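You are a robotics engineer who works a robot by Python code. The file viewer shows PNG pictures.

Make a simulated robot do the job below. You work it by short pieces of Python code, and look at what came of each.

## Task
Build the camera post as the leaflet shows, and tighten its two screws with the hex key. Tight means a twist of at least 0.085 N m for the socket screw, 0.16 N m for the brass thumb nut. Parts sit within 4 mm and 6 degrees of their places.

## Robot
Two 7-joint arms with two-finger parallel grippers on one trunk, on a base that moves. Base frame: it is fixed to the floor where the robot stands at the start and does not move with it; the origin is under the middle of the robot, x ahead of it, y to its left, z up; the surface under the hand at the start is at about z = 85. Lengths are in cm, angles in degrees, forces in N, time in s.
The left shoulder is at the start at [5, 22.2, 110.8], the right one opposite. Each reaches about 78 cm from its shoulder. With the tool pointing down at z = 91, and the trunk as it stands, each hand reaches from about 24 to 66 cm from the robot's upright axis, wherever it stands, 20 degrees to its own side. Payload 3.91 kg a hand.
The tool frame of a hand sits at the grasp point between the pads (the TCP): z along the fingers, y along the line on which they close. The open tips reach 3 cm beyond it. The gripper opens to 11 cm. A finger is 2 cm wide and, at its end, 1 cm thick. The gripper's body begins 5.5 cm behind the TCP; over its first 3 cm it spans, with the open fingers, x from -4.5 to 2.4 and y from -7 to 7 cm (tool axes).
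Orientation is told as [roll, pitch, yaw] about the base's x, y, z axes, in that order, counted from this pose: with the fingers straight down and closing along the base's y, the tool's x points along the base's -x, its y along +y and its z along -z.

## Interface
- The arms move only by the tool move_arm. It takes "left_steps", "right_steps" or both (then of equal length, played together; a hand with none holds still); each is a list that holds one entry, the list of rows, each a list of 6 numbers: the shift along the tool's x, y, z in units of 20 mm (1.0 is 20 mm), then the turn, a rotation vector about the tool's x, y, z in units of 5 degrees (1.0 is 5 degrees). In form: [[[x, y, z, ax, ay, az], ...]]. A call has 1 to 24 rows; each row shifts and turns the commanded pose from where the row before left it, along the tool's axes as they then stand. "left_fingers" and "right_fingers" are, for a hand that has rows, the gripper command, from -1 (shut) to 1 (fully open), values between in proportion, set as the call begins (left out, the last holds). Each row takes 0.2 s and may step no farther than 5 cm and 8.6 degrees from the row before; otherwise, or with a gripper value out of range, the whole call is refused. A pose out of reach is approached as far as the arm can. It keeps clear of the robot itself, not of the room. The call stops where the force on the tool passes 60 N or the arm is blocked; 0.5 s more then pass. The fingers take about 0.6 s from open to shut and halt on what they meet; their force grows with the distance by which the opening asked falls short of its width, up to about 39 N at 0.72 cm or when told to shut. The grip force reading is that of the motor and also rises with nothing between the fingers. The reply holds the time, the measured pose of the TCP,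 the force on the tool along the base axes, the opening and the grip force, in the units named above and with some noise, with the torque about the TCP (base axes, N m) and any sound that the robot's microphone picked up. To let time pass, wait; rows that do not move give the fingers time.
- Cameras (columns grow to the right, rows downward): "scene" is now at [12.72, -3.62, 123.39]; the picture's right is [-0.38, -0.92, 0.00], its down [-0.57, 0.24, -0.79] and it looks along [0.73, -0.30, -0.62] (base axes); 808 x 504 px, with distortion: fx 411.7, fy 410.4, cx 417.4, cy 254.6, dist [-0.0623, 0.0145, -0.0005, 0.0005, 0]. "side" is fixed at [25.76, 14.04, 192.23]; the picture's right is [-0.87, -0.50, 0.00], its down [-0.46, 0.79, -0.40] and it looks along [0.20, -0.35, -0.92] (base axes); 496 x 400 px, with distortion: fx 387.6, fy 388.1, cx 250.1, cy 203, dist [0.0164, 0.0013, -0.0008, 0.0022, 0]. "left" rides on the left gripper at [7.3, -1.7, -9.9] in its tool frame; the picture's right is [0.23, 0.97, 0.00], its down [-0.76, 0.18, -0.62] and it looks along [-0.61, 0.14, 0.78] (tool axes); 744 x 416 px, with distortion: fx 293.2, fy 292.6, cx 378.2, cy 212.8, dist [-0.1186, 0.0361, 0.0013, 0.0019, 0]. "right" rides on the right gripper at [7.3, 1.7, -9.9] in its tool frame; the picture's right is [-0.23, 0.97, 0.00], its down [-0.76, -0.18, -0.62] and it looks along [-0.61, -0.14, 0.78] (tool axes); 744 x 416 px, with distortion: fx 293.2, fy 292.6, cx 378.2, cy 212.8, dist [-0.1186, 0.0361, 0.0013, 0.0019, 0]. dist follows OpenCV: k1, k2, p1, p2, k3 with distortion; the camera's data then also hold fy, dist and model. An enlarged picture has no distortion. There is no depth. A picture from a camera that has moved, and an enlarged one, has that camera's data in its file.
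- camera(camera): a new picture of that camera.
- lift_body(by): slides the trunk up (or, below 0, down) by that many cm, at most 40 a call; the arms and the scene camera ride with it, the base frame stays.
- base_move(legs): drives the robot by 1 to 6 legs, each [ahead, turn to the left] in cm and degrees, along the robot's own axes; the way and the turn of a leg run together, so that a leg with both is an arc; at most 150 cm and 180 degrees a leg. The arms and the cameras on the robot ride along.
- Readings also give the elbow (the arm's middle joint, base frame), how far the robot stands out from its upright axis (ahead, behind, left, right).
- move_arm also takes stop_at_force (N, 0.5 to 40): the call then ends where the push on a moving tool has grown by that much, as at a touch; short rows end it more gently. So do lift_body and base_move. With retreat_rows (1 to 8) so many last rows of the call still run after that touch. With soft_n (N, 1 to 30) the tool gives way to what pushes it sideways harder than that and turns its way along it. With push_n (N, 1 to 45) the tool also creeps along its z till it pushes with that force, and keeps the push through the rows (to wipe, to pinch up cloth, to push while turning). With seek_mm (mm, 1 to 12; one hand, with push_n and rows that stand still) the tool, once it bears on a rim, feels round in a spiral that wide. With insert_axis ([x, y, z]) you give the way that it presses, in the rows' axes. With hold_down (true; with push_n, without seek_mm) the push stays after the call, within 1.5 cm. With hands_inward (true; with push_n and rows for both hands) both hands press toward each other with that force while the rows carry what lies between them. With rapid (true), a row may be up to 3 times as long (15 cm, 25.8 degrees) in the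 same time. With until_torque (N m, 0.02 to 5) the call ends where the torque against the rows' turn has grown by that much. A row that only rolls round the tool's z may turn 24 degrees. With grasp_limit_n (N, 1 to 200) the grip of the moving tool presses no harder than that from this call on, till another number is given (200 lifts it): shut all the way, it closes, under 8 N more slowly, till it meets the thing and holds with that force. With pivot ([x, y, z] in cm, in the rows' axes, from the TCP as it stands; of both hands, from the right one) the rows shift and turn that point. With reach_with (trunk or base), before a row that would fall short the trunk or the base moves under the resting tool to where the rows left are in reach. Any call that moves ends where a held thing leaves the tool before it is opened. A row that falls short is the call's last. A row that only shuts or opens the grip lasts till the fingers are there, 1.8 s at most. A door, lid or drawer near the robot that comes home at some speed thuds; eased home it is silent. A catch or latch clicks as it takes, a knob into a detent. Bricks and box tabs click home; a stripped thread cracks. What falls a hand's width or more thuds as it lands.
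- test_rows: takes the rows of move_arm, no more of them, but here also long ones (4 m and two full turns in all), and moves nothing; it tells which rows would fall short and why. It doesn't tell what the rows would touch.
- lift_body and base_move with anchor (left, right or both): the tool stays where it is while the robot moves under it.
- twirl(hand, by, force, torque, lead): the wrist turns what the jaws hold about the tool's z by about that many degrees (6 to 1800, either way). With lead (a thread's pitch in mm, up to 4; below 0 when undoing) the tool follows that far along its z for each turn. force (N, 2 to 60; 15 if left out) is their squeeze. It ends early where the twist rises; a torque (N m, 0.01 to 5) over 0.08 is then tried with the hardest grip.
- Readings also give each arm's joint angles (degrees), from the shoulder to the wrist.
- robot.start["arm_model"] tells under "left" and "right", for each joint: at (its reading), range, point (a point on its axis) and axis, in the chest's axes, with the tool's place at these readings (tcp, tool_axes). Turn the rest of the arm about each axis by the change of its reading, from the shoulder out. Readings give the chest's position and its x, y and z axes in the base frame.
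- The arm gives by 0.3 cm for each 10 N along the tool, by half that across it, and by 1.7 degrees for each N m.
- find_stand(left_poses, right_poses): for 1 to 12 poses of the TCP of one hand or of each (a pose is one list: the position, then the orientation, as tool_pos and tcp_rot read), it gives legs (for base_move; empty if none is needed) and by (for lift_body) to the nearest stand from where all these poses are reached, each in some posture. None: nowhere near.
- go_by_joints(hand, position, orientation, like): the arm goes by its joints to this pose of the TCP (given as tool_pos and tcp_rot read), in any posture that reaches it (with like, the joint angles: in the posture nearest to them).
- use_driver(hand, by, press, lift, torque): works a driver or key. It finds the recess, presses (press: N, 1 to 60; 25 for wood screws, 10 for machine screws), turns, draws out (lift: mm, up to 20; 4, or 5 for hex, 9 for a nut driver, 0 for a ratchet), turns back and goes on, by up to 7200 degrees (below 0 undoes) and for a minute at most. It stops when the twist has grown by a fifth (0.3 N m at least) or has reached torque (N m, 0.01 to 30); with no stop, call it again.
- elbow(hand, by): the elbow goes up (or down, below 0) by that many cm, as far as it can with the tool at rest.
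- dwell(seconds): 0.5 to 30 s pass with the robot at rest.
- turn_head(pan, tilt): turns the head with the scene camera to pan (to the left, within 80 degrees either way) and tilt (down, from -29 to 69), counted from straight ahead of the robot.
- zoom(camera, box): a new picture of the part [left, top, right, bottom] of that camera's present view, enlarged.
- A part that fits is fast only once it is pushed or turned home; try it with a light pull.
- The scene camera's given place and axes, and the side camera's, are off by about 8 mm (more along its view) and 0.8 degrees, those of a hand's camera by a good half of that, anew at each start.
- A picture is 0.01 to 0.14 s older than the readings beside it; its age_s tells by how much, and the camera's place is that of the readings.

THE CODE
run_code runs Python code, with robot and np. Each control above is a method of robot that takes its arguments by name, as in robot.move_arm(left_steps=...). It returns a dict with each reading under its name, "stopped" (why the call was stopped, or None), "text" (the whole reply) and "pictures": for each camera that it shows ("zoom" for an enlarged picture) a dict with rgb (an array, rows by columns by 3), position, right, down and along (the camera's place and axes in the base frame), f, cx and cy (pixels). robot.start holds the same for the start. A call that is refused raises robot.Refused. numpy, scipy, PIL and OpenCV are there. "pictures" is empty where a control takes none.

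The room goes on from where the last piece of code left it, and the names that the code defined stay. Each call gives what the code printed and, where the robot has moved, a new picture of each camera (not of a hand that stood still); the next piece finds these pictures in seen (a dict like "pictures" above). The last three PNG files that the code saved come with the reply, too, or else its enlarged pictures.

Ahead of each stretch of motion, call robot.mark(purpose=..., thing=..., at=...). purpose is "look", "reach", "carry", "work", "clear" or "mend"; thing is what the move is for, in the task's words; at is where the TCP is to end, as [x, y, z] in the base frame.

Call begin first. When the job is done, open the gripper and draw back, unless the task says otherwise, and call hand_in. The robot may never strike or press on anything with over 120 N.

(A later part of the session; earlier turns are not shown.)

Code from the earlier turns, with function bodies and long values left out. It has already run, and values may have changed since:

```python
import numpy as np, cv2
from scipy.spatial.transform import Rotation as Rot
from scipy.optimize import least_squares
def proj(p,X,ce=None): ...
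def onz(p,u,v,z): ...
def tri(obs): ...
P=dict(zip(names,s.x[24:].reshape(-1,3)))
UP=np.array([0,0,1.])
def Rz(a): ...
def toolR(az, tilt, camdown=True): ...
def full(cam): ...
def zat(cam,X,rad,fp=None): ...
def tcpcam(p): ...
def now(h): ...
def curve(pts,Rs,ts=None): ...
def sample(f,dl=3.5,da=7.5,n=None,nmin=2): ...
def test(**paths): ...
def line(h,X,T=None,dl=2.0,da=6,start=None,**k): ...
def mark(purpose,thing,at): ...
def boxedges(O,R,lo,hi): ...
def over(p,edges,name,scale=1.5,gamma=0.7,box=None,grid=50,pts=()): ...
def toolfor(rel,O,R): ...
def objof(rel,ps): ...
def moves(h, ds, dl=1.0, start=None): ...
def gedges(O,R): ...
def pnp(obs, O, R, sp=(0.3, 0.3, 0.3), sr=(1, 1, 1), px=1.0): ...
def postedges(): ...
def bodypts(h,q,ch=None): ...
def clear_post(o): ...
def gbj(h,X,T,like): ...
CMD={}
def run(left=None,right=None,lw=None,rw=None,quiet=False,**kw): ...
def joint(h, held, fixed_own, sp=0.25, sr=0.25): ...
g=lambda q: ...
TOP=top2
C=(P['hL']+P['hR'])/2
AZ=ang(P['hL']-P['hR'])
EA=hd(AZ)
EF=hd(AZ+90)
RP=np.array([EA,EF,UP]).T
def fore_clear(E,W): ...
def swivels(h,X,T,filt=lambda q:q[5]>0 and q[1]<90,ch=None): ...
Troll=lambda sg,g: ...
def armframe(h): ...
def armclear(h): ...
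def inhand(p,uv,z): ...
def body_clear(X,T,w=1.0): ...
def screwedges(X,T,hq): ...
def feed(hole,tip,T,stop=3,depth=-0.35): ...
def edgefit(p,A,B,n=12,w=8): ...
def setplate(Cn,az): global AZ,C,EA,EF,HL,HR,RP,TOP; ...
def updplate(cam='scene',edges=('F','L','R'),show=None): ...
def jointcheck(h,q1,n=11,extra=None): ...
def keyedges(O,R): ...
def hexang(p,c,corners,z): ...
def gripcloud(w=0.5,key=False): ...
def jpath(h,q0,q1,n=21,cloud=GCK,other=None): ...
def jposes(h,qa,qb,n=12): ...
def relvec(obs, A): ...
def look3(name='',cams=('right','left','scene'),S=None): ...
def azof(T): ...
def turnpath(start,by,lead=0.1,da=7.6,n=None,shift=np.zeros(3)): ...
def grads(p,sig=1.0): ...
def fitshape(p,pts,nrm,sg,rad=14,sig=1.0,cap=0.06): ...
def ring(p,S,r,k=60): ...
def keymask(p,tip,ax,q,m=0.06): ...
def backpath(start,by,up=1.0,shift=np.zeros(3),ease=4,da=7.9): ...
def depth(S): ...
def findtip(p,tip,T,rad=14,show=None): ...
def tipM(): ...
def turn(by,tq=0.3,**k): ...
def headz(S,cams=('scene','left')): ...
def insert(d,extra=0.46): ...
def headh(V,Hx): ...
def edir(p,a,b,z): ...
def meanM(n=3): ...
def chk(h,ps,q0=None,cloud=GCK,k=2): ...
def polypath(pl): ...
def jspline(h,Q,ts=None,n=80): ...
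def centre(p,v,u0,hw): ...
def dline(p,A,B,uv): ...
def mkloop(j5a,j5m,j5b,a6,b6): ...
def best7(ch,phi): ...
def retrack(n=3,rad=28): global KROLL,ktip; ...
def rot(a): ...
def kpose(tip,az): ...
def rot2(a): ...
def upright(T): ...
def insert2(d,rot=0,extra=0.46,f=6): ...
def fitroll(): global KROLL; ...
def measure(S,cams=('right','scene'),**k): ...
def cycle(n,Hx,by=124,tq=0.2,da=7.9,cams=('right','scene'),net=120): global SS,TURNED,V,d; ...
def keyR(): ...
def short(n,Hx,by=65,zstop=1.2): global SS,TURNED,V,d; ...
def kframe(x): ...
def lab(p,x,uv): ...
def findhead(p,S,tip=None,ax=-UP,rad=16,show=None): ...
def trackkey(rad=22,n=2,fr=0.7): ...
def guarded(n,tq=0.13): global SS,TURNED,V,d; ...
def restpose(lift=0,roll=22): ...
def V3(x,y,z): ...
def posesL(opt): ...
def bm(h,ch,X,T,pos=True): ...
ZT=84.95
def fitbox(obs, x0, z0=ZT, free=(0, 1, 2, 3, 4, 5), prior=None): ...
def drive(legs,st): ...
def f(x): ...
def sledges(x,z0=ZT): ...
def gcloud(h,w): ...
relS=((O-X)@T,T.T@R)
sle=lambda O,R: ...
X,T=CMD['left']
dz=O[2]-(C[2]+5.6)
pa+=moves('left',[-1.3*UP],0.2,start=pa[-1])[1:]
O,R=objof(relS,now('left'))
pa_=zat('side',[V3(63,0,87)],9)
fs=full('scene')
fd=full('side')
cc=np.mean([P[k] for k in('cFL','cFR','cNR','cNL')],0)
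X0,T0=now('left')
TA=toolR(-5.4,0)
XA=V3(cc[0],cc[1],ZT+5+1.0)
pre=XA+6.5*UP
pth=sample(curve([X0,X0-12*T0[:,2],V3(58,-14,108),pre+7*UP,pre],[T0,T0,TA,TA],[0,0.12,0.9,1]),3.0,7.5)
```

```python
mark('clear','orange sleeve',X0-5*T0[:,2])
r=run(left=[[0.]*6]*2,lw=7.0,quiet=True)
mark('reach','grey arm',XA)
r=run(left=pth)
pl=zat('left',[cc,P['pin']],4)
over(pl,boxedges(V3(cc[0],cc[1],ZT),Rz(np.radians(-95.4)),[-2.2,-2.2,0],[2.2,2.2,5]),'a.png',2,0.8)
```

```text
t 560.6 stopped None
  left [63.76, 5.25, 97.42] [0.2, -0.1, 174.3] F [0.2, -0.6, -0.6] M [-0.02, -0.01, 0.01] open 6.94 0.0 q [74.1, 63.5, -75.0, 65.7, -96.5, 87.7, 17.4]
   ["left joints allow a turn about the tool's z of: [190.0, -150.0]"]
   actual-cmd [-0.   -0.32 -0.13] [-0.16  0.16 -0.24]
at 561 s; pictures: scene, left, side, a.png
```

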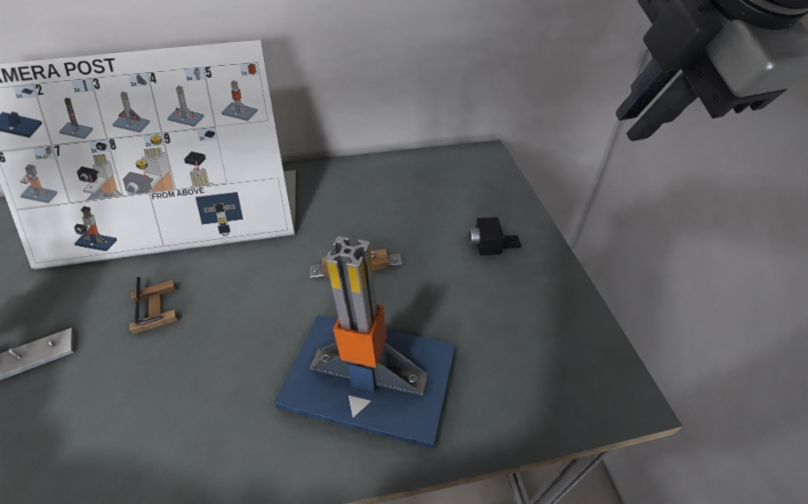

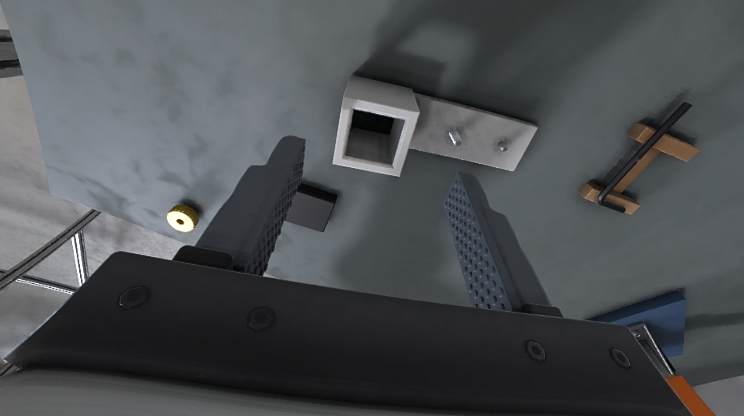

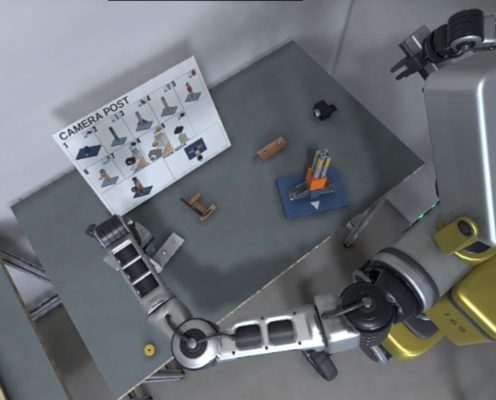

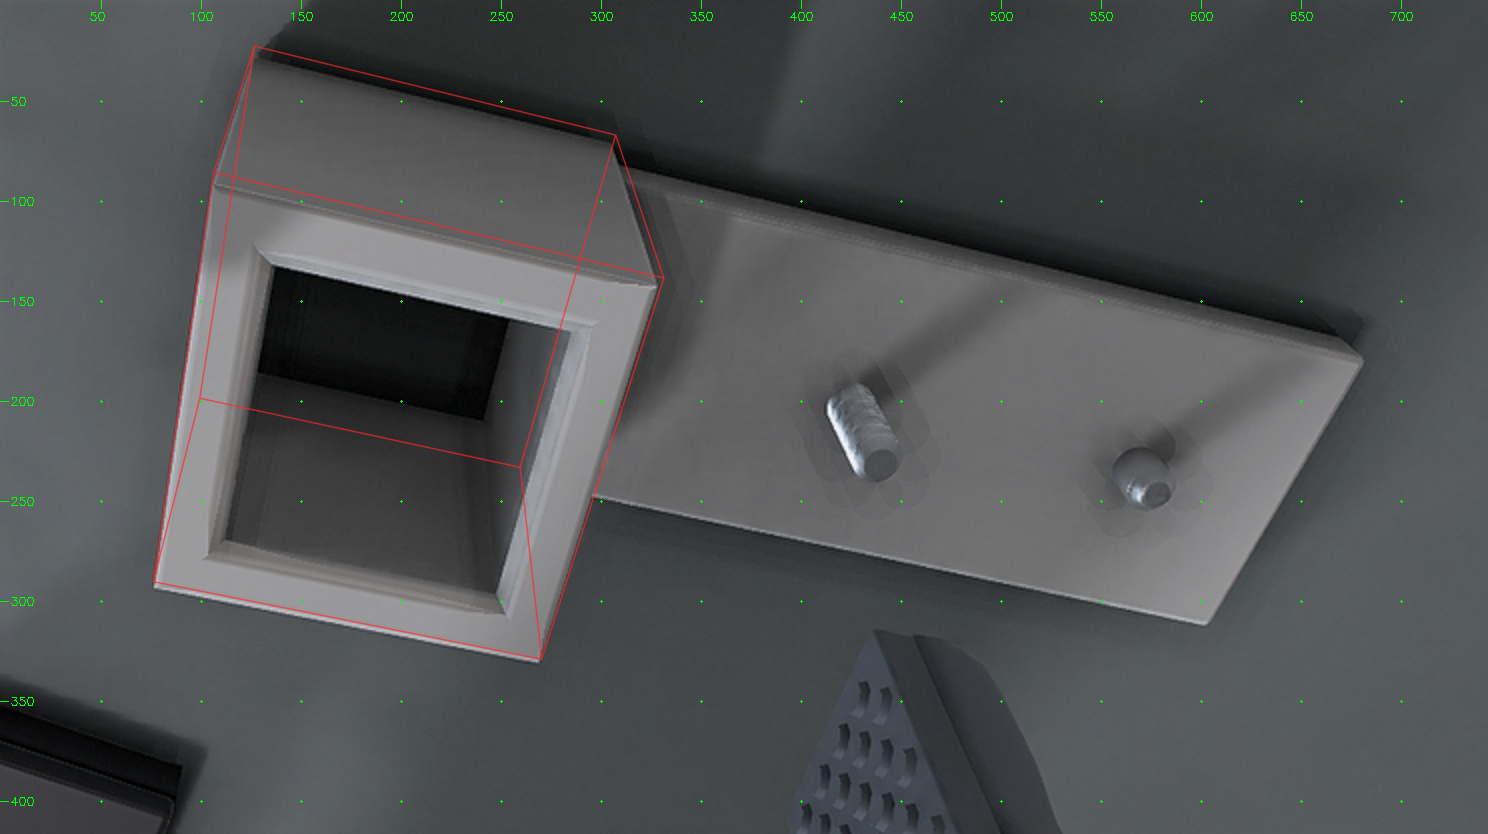

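```python
def armpts(g):
    w,hh,L,ws,ts,ds,hs,dp,hp=g
    # arm frame: x along the shelf, y to its left, z up
    return dict(FL=[-w,w,hh],FR=[w,w,hh],NR=[w,-w,hh],NL=[-w,-w,hh],bFL=[-w,w,0],bFR=[w,w,0],sF=[L,ws,ts],sN=[L,-ws,ts],sFb=[L,ws,0],stud=[ds,0,hs],pin=[dp,0,hp])
obsL=dict(FL=(107,93),FR=(328,143),NR=(269,330),NL=(76,293),bFL=(127,28),bFR=(305,72),sF=(681,179),sN=(602,311),sFb=(667,165),stud=(440,231),pin=(578,246))
obsS=dict(FL=(89,291),FR=(152,214),NR=(222,266),NL=(164,344),sF=(312,78),sN=(374,123),stud=(260,199),pin=(312,133))
def fa(x):
    M=armpts(x[3:12]); R=Rz(np.radians(x[2])); O=V3(x[0],x[1],ZT+x[14])
    return np.r_[np.concatenate([proj(pl,O+R@M[k])-np.array(u) for k,u in obsL.items()]),np.concatenate([(proj(pa_,O+V3(x[12],x[13],0)+R@M[k])-np.array(u))*.7 for k,u in obsS.items()]),x[12:14]/0.3,x[14]/0.1]
s=least_squares(fa,[63.4,5.5,-95.4,2.2,5,12,2,.7,5.95,2.7,9.9,1.5,0,0,0]); print(s.x,np.round(s.fun,1))
xa=s.x
for uv in [(128,123),(298,161),(253,307),(102,278)]: print('chamfer',(onz(pl,*uv,ZT+xa[4])-V3(xa[0],xa[1],ZT))@Rz(np.radians(xa[2])))
for uv in [(136,132),(285,166),(248,295),(113,269)]: print('bore',(onz(pl,*uv,ZT+xa[4]-.2)-V3(xa[0],xa[1],ZT))@Rz(np.radians(xa[2])))
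W2={'nut':zat('left',[P['nut']],2.5),'cap':zat('left',[V3(54.1,10.1,86)],3)}
```

```text
[ 63.37   5.54 -95.22   2.17   5.08  12.07   1.97   0.81   5.99   2.51   9.97   1.6   -0.08   0.03  -0.08] [-0.4 -0.2 -0.2  0.7 -0.2  0.8  1.5  0.3  0.1 -0.3 -0.8 -1.5  0.2 -0.5 -0.   0.9  0.5  1.7 -0.4 -1.7 -0.4  0.   1.1  0.1  1.1  0.8  2.4  1.3 -0.8  0.9 -0.5
  2.1 -0.1  1.2 -3.5 -5.4  0.  -1.1 -0.3  0.1 -0.8]
chamfer [-1.69  1.73  5.08]
chamfer [1.69 1.74 5.08]
chamfer [ 1.65 -1.61  5.08]
chamfer [-1.7  -1.64  5.08]
bore [-1.51  1.53  4.88]
bore [1.5  1.52 4.88]
bore [ 1.5  -1.45  4.88]
bore [-1.5  -1.48  4.88]
at 561 s; pictures: 1946_zoom.png, 1948_zoom.png
```

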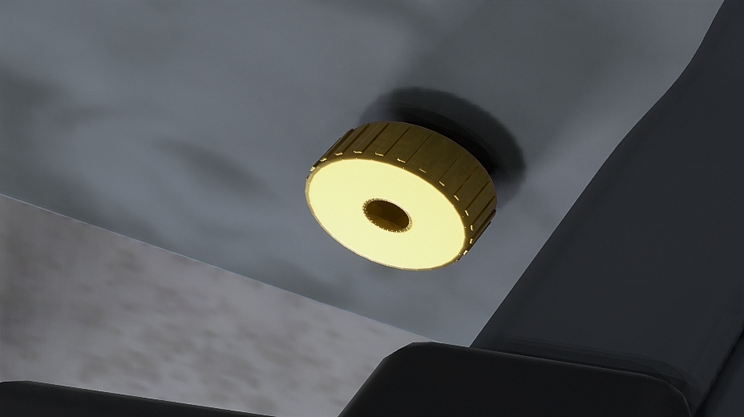

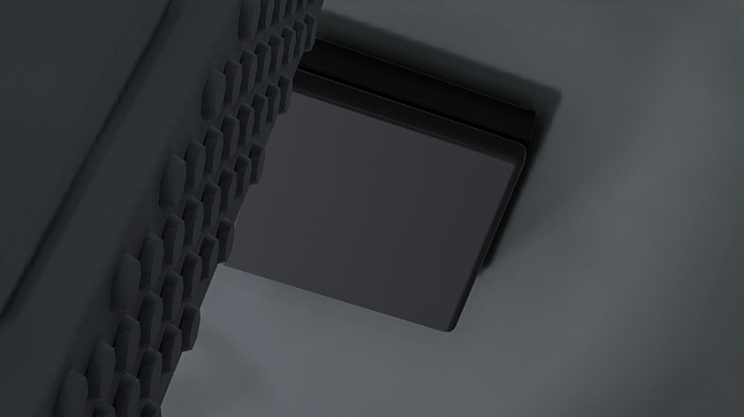

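```python
OA=V3(xa[0],xa[1],ZT); RA=Rz(np.radians(xa[2])); TA=toolR(xa[2]+90,0); XA=OA+6.0*UP
mark('reach','grey arm',XA)
r=run(left=line('left',XA,TA,1.5),lw=5.8,stop_at_force=8)
print(now('left')[0]-XA)
```

```text
t 563.6 stopped None
  left [63.49, 5.58, 90.91] [0.2, 0.0, 174.8] F [-0.7, -0.3, 0.1] M [0.01, -0.02, -0.01] open 5.77 0.0 q [67.0, 61.8, -76.2, 62.6, -96.3, 79.1, 16.5]
   ["left joints allow a turn about the tool's z of: [190.0, -150.0]"]
   actual-cmd [ 0.02 -0.2  -0.09] [-0.33  0.32 -0.09]
[-0.07  0.13  0.05]
at 564 s; pictures: scene, left, side
```

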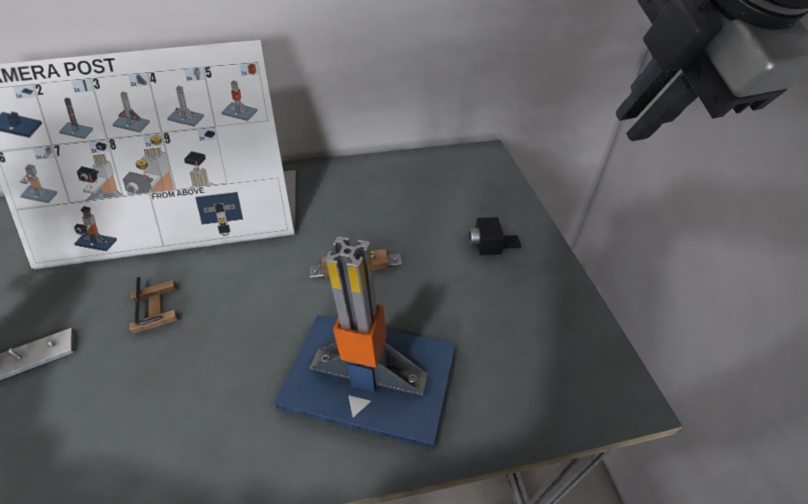

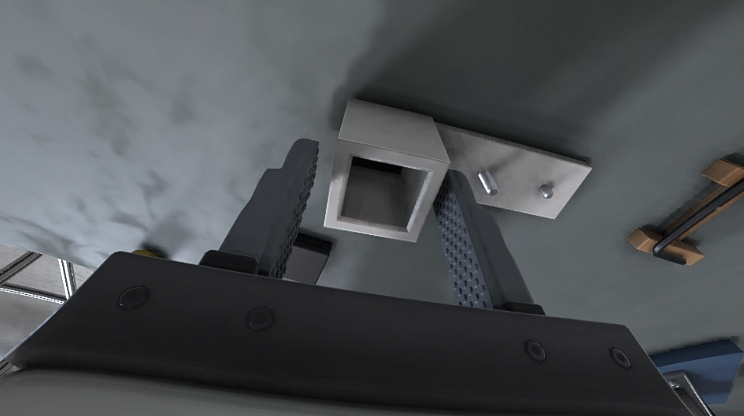

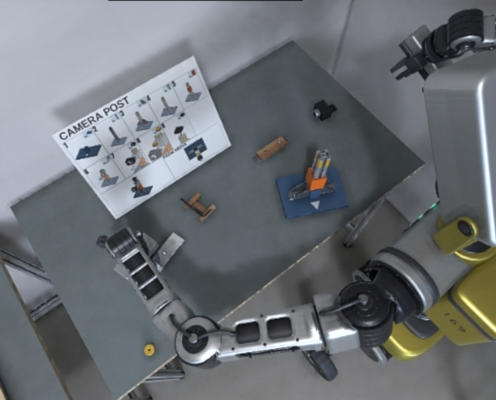

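```python
r=run(left=[[0.]*6]*4,lw=0,grasp_limit_n=35)
pl=zat('left',[OA+2.5*UP,OA+RA@[10,0,1]],4)
GA=[2.19,5.02,12.07,1.98,0.8,5.99,2.55,9.98,1.55]
def armedges(O,R): return boxedges(O,R,[-2.19,-2.19,0],[2.19,2.19,5.02])+boxedges(O,R,[2.19,-1.98,0],[12.07,1.98,.8])+boxedges(O,R,[-1.55,-1.55,.2],[1.55,1.55,4.82])+[(O+R@[5.99,0,.8],O+R@[5.99,0,2.55]),(O+R@[9.98,0,.8],O+R@[9.98,0,1.55])]
over(pl,armedges(OA,RA),'a.png',2,0.8)
```

```text
t 565.0 stopped None
  left [63.49, 5.57, 90.89] [-0.4, 0.1, 174.9] F [-0.2, 0.8, -0.2] M [0.03, -0.02, -0.04] open 4.34 33.9 q [67.0, 61.9, -76.3, 63.1, -96.8, 79.0, 17.0]
   ["left joints allow a turn about the tool's z of: [190.0, -150.0]"]
   actual-cmd [-0.03 -0.34 -0.15] [-0.11 -0.15 -0.09]
at 565 s; pictures: scene, left, side, a.png
```

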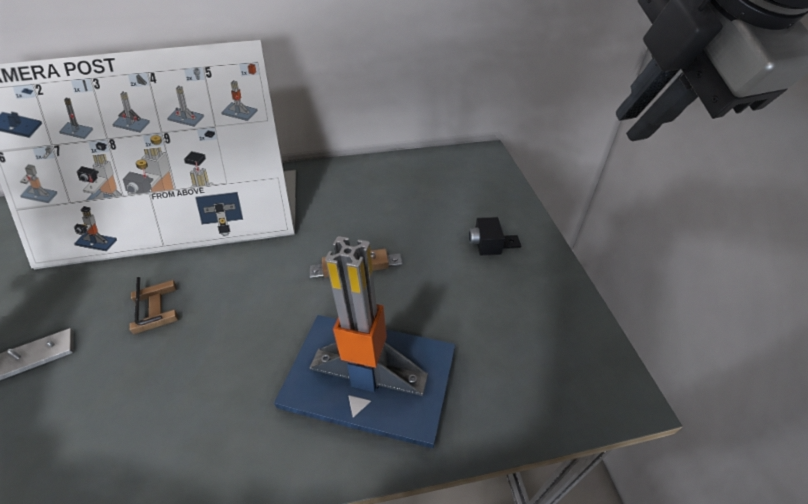

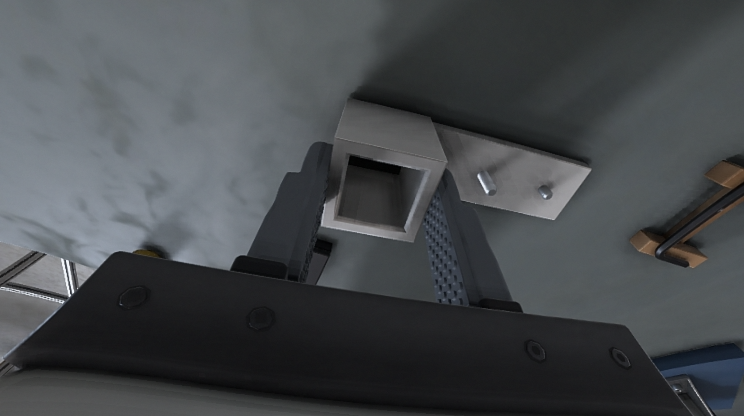

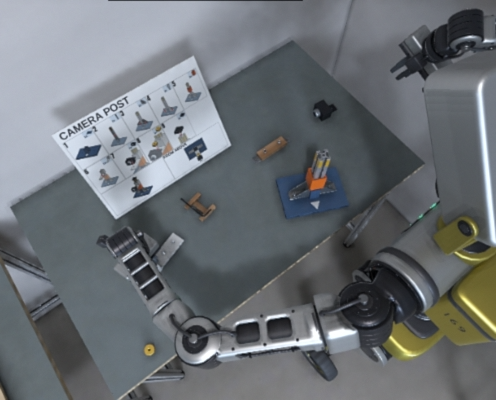

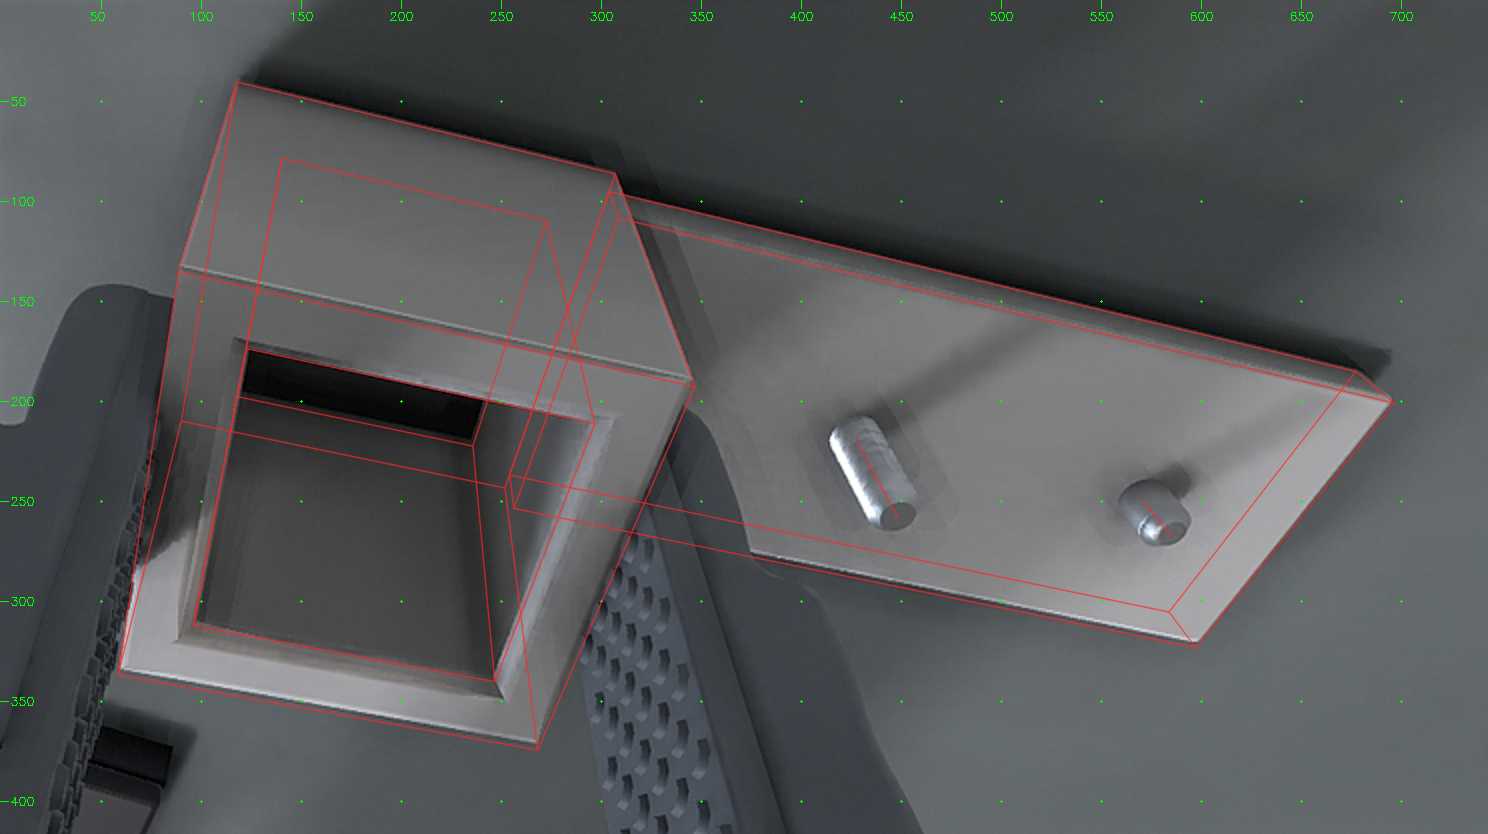

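```python
Xh,Th=tcpcam(pl)
OA2,RA2=pnp([(pl,[-2.19,2.19,5.02],(89.5,132)),(pl,[2.19,2.19,5.02],(346,189)),(pl,[2.19,-2.19,5.02],(268.5,371)),(pl,[-2.19,-2.19,5.02],(59.5,334)),(pl,[-2.19,2.19,0],(118,41)),(pl,[2.19,2.19,0],(307,86)),(pl,[12.07,1.98,.8],(695,200)),(pl,[12.07,-1.98,.8],(598,320))],OA,RA,(0.2,0.2,0.1),(0.3,0.3,1))
relA=(Th.T@(OA2-Xh),Th.T@RA2); print(relA)
C0=C.copy(); updplate(); print(C-C0,AZ,TOP)
ps=zat('scene',[TOP],2.5); over(ps,postedges(),'a.png',2,0.8)
RA3=Rz(np.radians(AZ+90))
XP,TP=toolfor(relA,TOP+1.0*UP,RA3); print(XP)
X0,T0=now('left')
pth=sample(curve([X0,X0+14*UP,V3(58,-12,118),XP+5*UP+V3(6,8,0),XP+2.5*UP,XP],[T0,T0,TP,TP],[0,0.1,0.85,1]),3.0,7.0)
print(len(pth)); 
acl=np.array([relA[0]+relA[1]@np.array([x,y,0]) for x in (-2.2,2.2,6,9,12) for y in (-2,2)])
o,q=chk('left',pth,cloud=np.r_[gcloud('left',4.4),acl],k=2)
print(test(left=pth))
```

```text
pnp [ 0.01 -0.02 -0.1  -0.3  -0.12  0.16] res [-0.   0.6 -0.1  0.1  0.   0.4  0.2  0.1  0.5 -0.9 -0.4 -0.5  0.3 -1.3 -0.7  1.5]
(array([-0.03,  0.03,  6.09]), array([[ 0.  ,  1.  ,  0.01],
       [ 1.  , -0.  , -0.01],
       [-0.01,  0.01, -1.  ]]))
plate shift [-0.01 -0.    0.02] tri res [ 0.19  0.07 -0.13 -0.08  0.13 -0.06] edge med 0.9795591553496131
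[-0.   -0.01  0.  ] 41.85692395622119 [ 35.06 -37.85 107.69]
[ 35.07 -37.83 114.78]
26
   0 [ 67  62 -76  63 -97  79  17] err 0.0 tcp [63.  6. 91.] E [ 36.  14. 116.] post 38.8 fore 48.1 zmin 84.8
   2 [ 71  64 -75  67 -97  85  19] err 0.0 tcp [63.  5. 95.] E [ 36.  15. 117.] post 38.2 fore 48.4 zmin 89.0
   4 [ 77  65 -74  74 -97  92  18] err 0.0 tcp [ 62.   3. 100.] E [ 36.  15. 119.] post 35.2 fore 47.6 zmin 94.2
   6 [ 83  64 -76  81 -95  97  12] err 0.0 tcp [ 61.  -1. 105.] E [ 37.  15. 120.] post 30.9 fore 45.7 zmin 98.6
   8 [ 90  62 -80  87 -91 101   8] err 0.0 tcp [ 58.  -5. 108.] E [ 37.  14. 122.] post 26.5 fore 43.2 zmin 102.2
   10 [ 98  59 -85  92 -86 102   5] err 0.0 tcp [ 56.  -9. 111.] E [ 38.  13. 124.] post 21.3 fore 40.3 zmin 105.1
   12 [105  54 -90  96 -80 101   2] err 0.0 tcp [ 53. -14. 114.] E [ 39.  11. 126.] post 16.5 fore 37.5 zmin 107.4
   14 [111  48 -94  99 -74  99  -2] err 0.0 tcp [ 50. -19. 115.] E [ 40.   8. 129.] post 12.6 fore 34.9 zmin 109.2
   16 [115  41 -97 100 -69  96  -7] err 0.0 tcp [ 46. -23. 117.] E [ 40.   5. 131.] post 10.4 fore 32.5 zmin 110.4
   18 [118  33 -97 100 -66  94 -13] err 0.0 tcp [ 43. -28. 117.] E [ 40.   1. 133.] post 8.2 fore 30.7 zmin 111.1
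   20 [118  26 -96  99 -64  92 -21] err 0.0 tcp [ 40. -31. 117.] E [ 40.  -2. 134.] post 5.3 fore 29.3 zmin 111.2
   22 [117  20 -95  97 -64  91 -30] err 0.0 tcp [ 38. -34. 117.] E [ 40.  -6. 134.] post 3.4 fore 28.4 zmin 110.9
   24 [116  14 -94  96 -65  89 -36] err 0.0 tcp [ 36. -37. 116.] E [ 40.  -9. 134.] post 2.1 fore 27.1 zmin 109.7
   25 [115  13 -95  96 -66  88 -35] err 0.0 tcp [ 35. -38. 115.] E [ 40.  -9. 134.] post 1.3 fore 26.1 zmin 108.7
every row is in reach
at 565 s; pictures: scene, side, a.png
```

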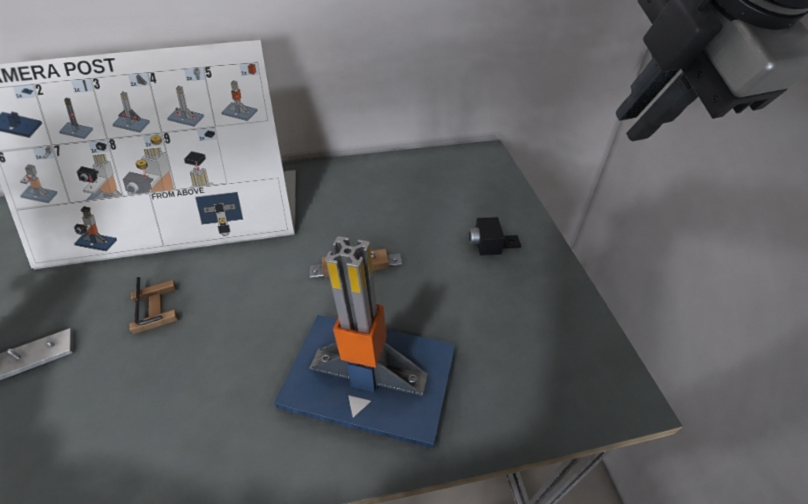

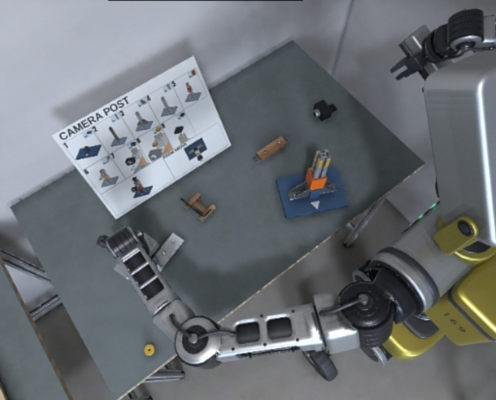

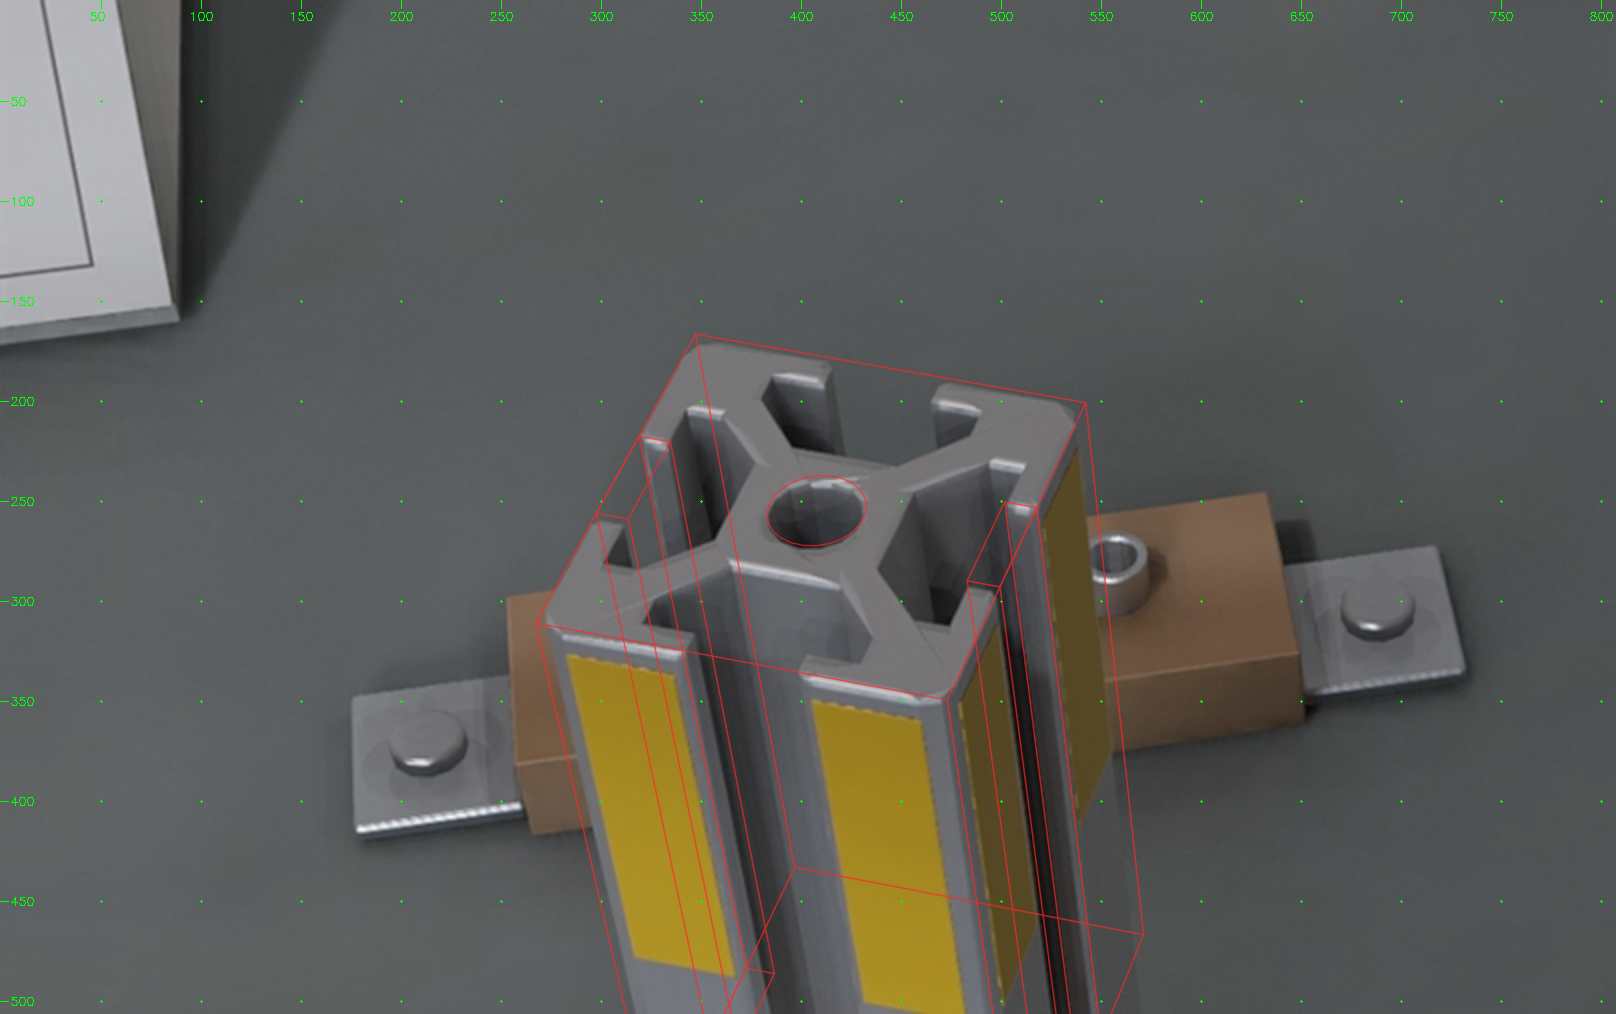

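```python
mark('carry','grey arm',toolfor(relA,C+11.6*UP,RA3)[0])
r=run(left=pth)
O,R=objof(relA,now('left')); print((O-TOP)@RP, np.degrees(Rot.from_matrix(R@RA3.T).as_rotvec())@RP)
pl=zat('left',[TOP,TOP+6*UP],3.0); ps=zat('scene',[TOP,TOP+3*UP],3.5)
over(pl,armedges(*objof(relA,tcpcam(pl)))+postedges(),'a.png',2,0.8); over(ps,armedges(O,R)+postedges(),'b.png',2,0.8)
```

```text
t 570.7 stopped None
  left [35.25, -37.78, 114.91] [-0.3, 0.7, 42.3] F [0.1, -0.3, -1.6] M [-0.02, -0.04, -0.01] open 4.34 34.2 q [103.2, 13.3, -81.9, 96.9, -75.7, 98.5, -30.6]
   ["left joints allow a turn about the tool's z of: [140.0, -250.0]"]
   actual-cmd [ 0.   -0.27 -0.11] [-0.1   0.06  0.18]
[ 0.1  -0.05  1.14] [0.01 0.2  0.26]
at 571 s; pictures: scene, left, side, a.png, b.png
```

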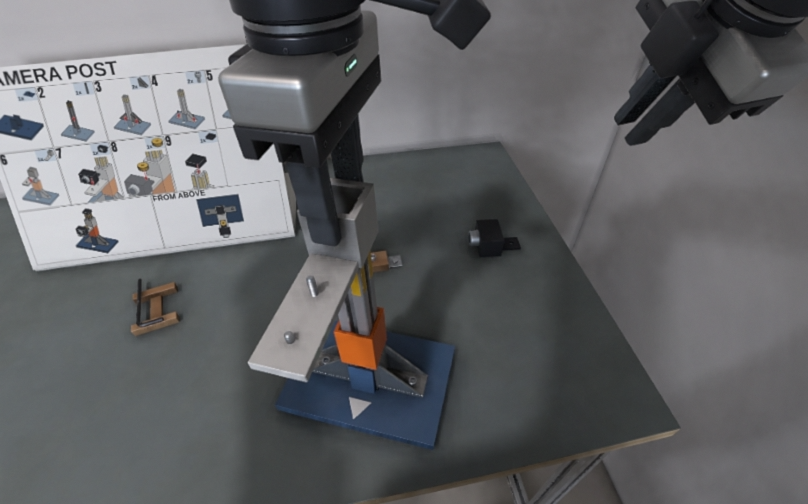

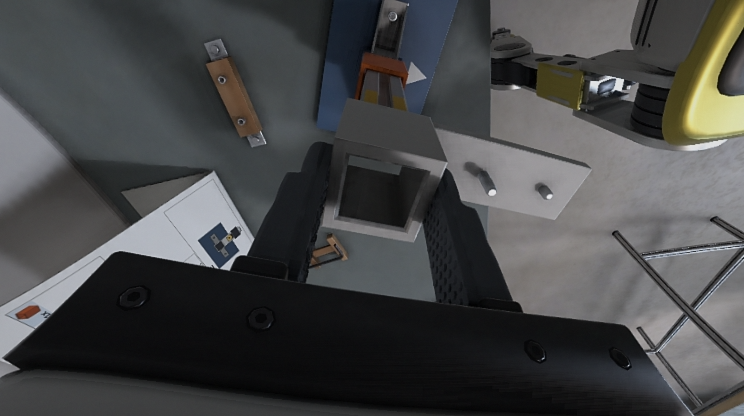

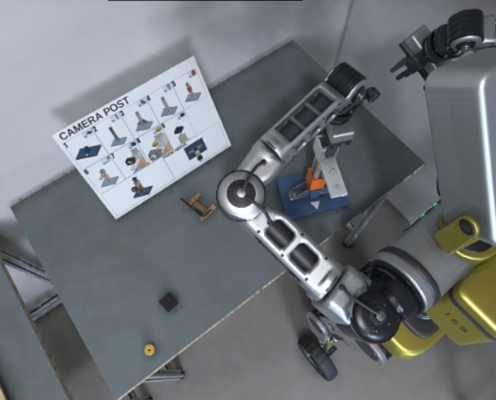

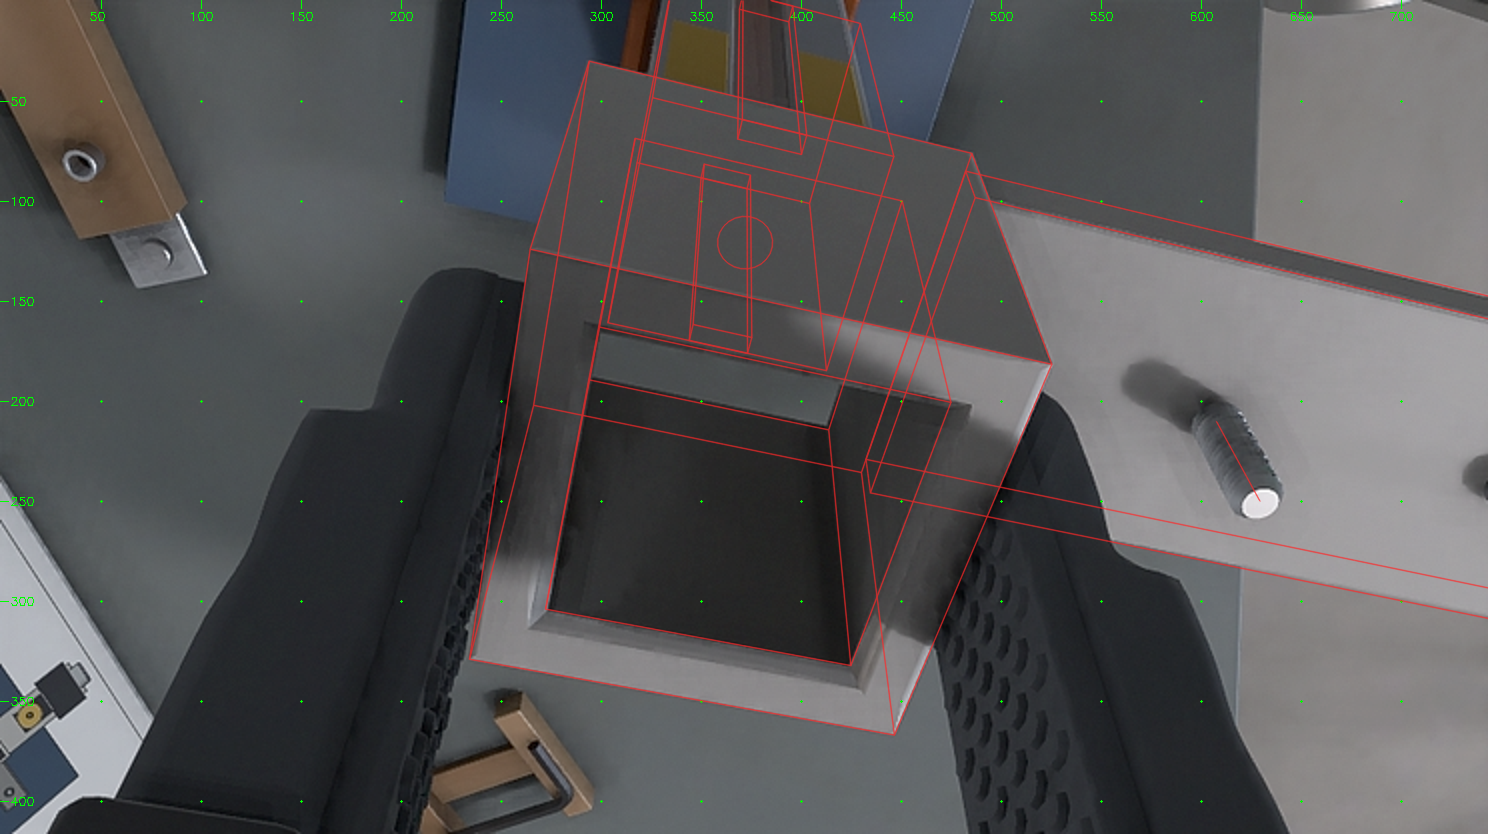

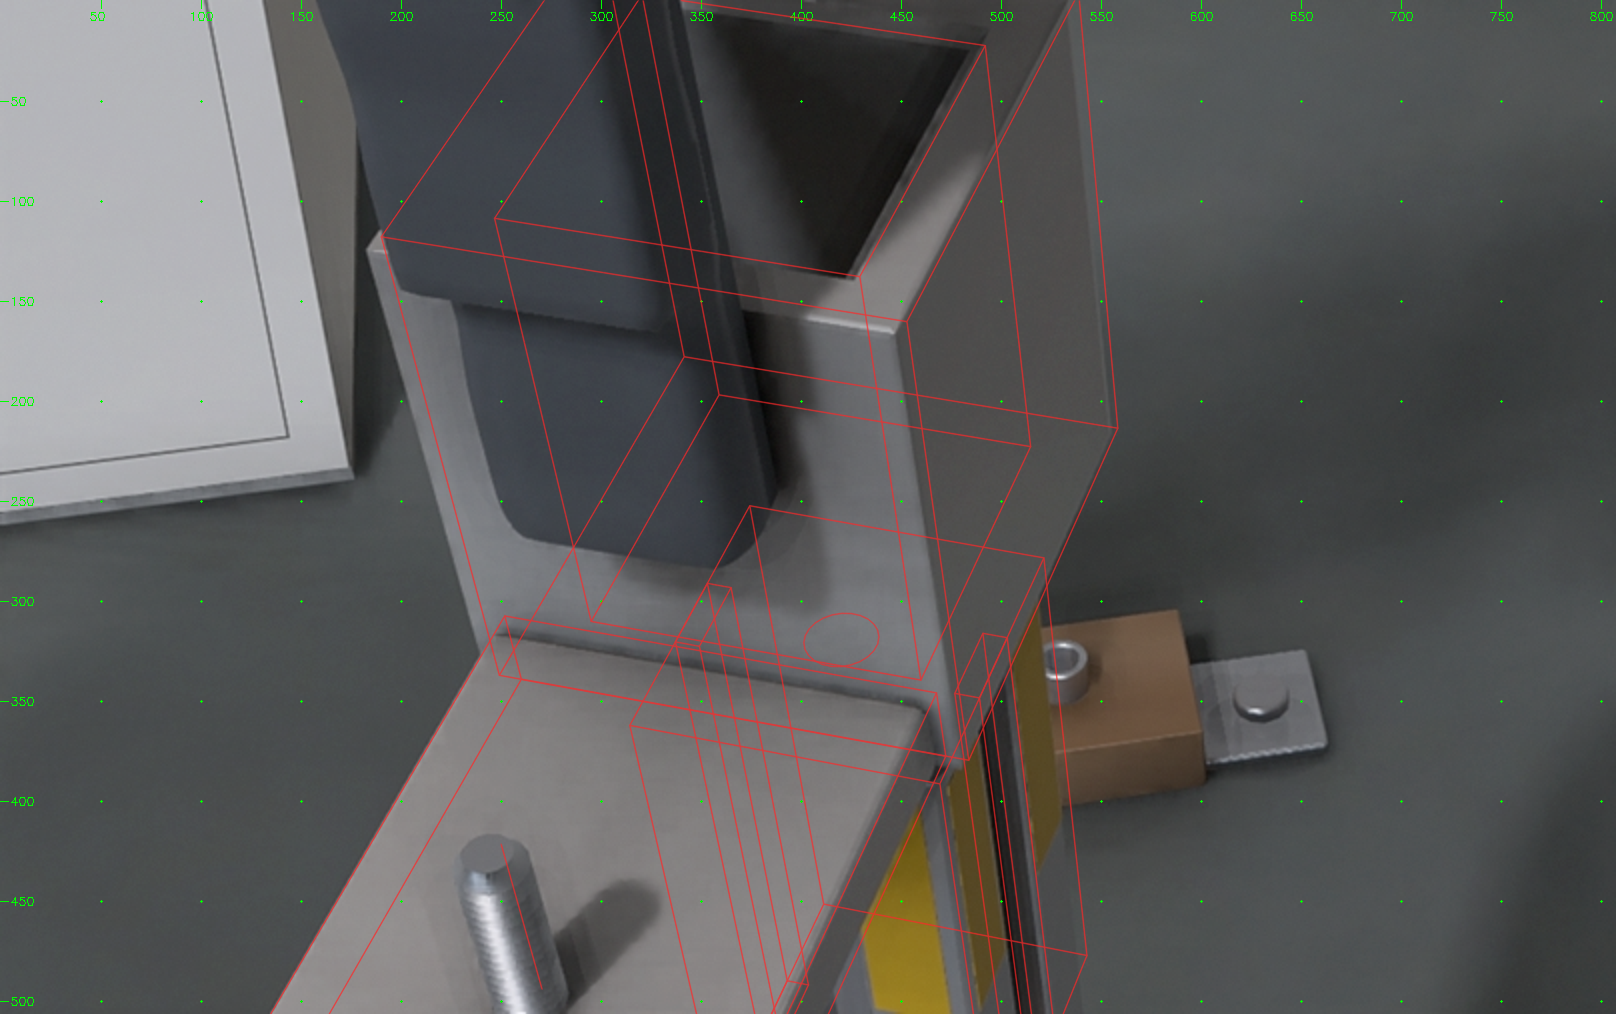

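```python
r=run(left=moves('left',[-0.14*EA-0.02*EF-0.3*UP,-0.55*UP],0.2),stop_at_force=4)
O,R=objof(relA,now('left')); print((O-TOP)@RP, np.degrees(Rot.from_matrix(R@RA3.T).as_rotvec())@RP)
pl=zat('left',[TOP-2*UP,TOP+2*UP],2.0); ps=zat('scene',[TOP-3*UP,TOP+2*UP],3.0)
over(pl,armedges(*objof(relA,tcpcam(pl)))+postedges(),'a.png',2,0.7); over(ps,armedges(O,R)+postedges(),'b.png',2,0.8)
```

```text
t 572.2 stopped None
  left [35.19, -37.7, 114.17] [-0.3, 0.8, 42.2] F [-0.4, -0.2, -0.7] M [-0.03, -0.03, -0.03] open 4.34 34.0 q [102.3, 13.3, -82.5, 97.4, -76.5, 97.6, -30.3]
   ["left joints allow a turn about the tool's z of: [140.0, -250.0]"]
   actual-cmd [-0.04 -0.12 -0.2 ] [-0.19  0.12  0.25]
[-0.09  0.07  0.2 ] [-0.08  0.27  0.33]
at 572 s; pictures: scene, left, side, a.png, b.png
```

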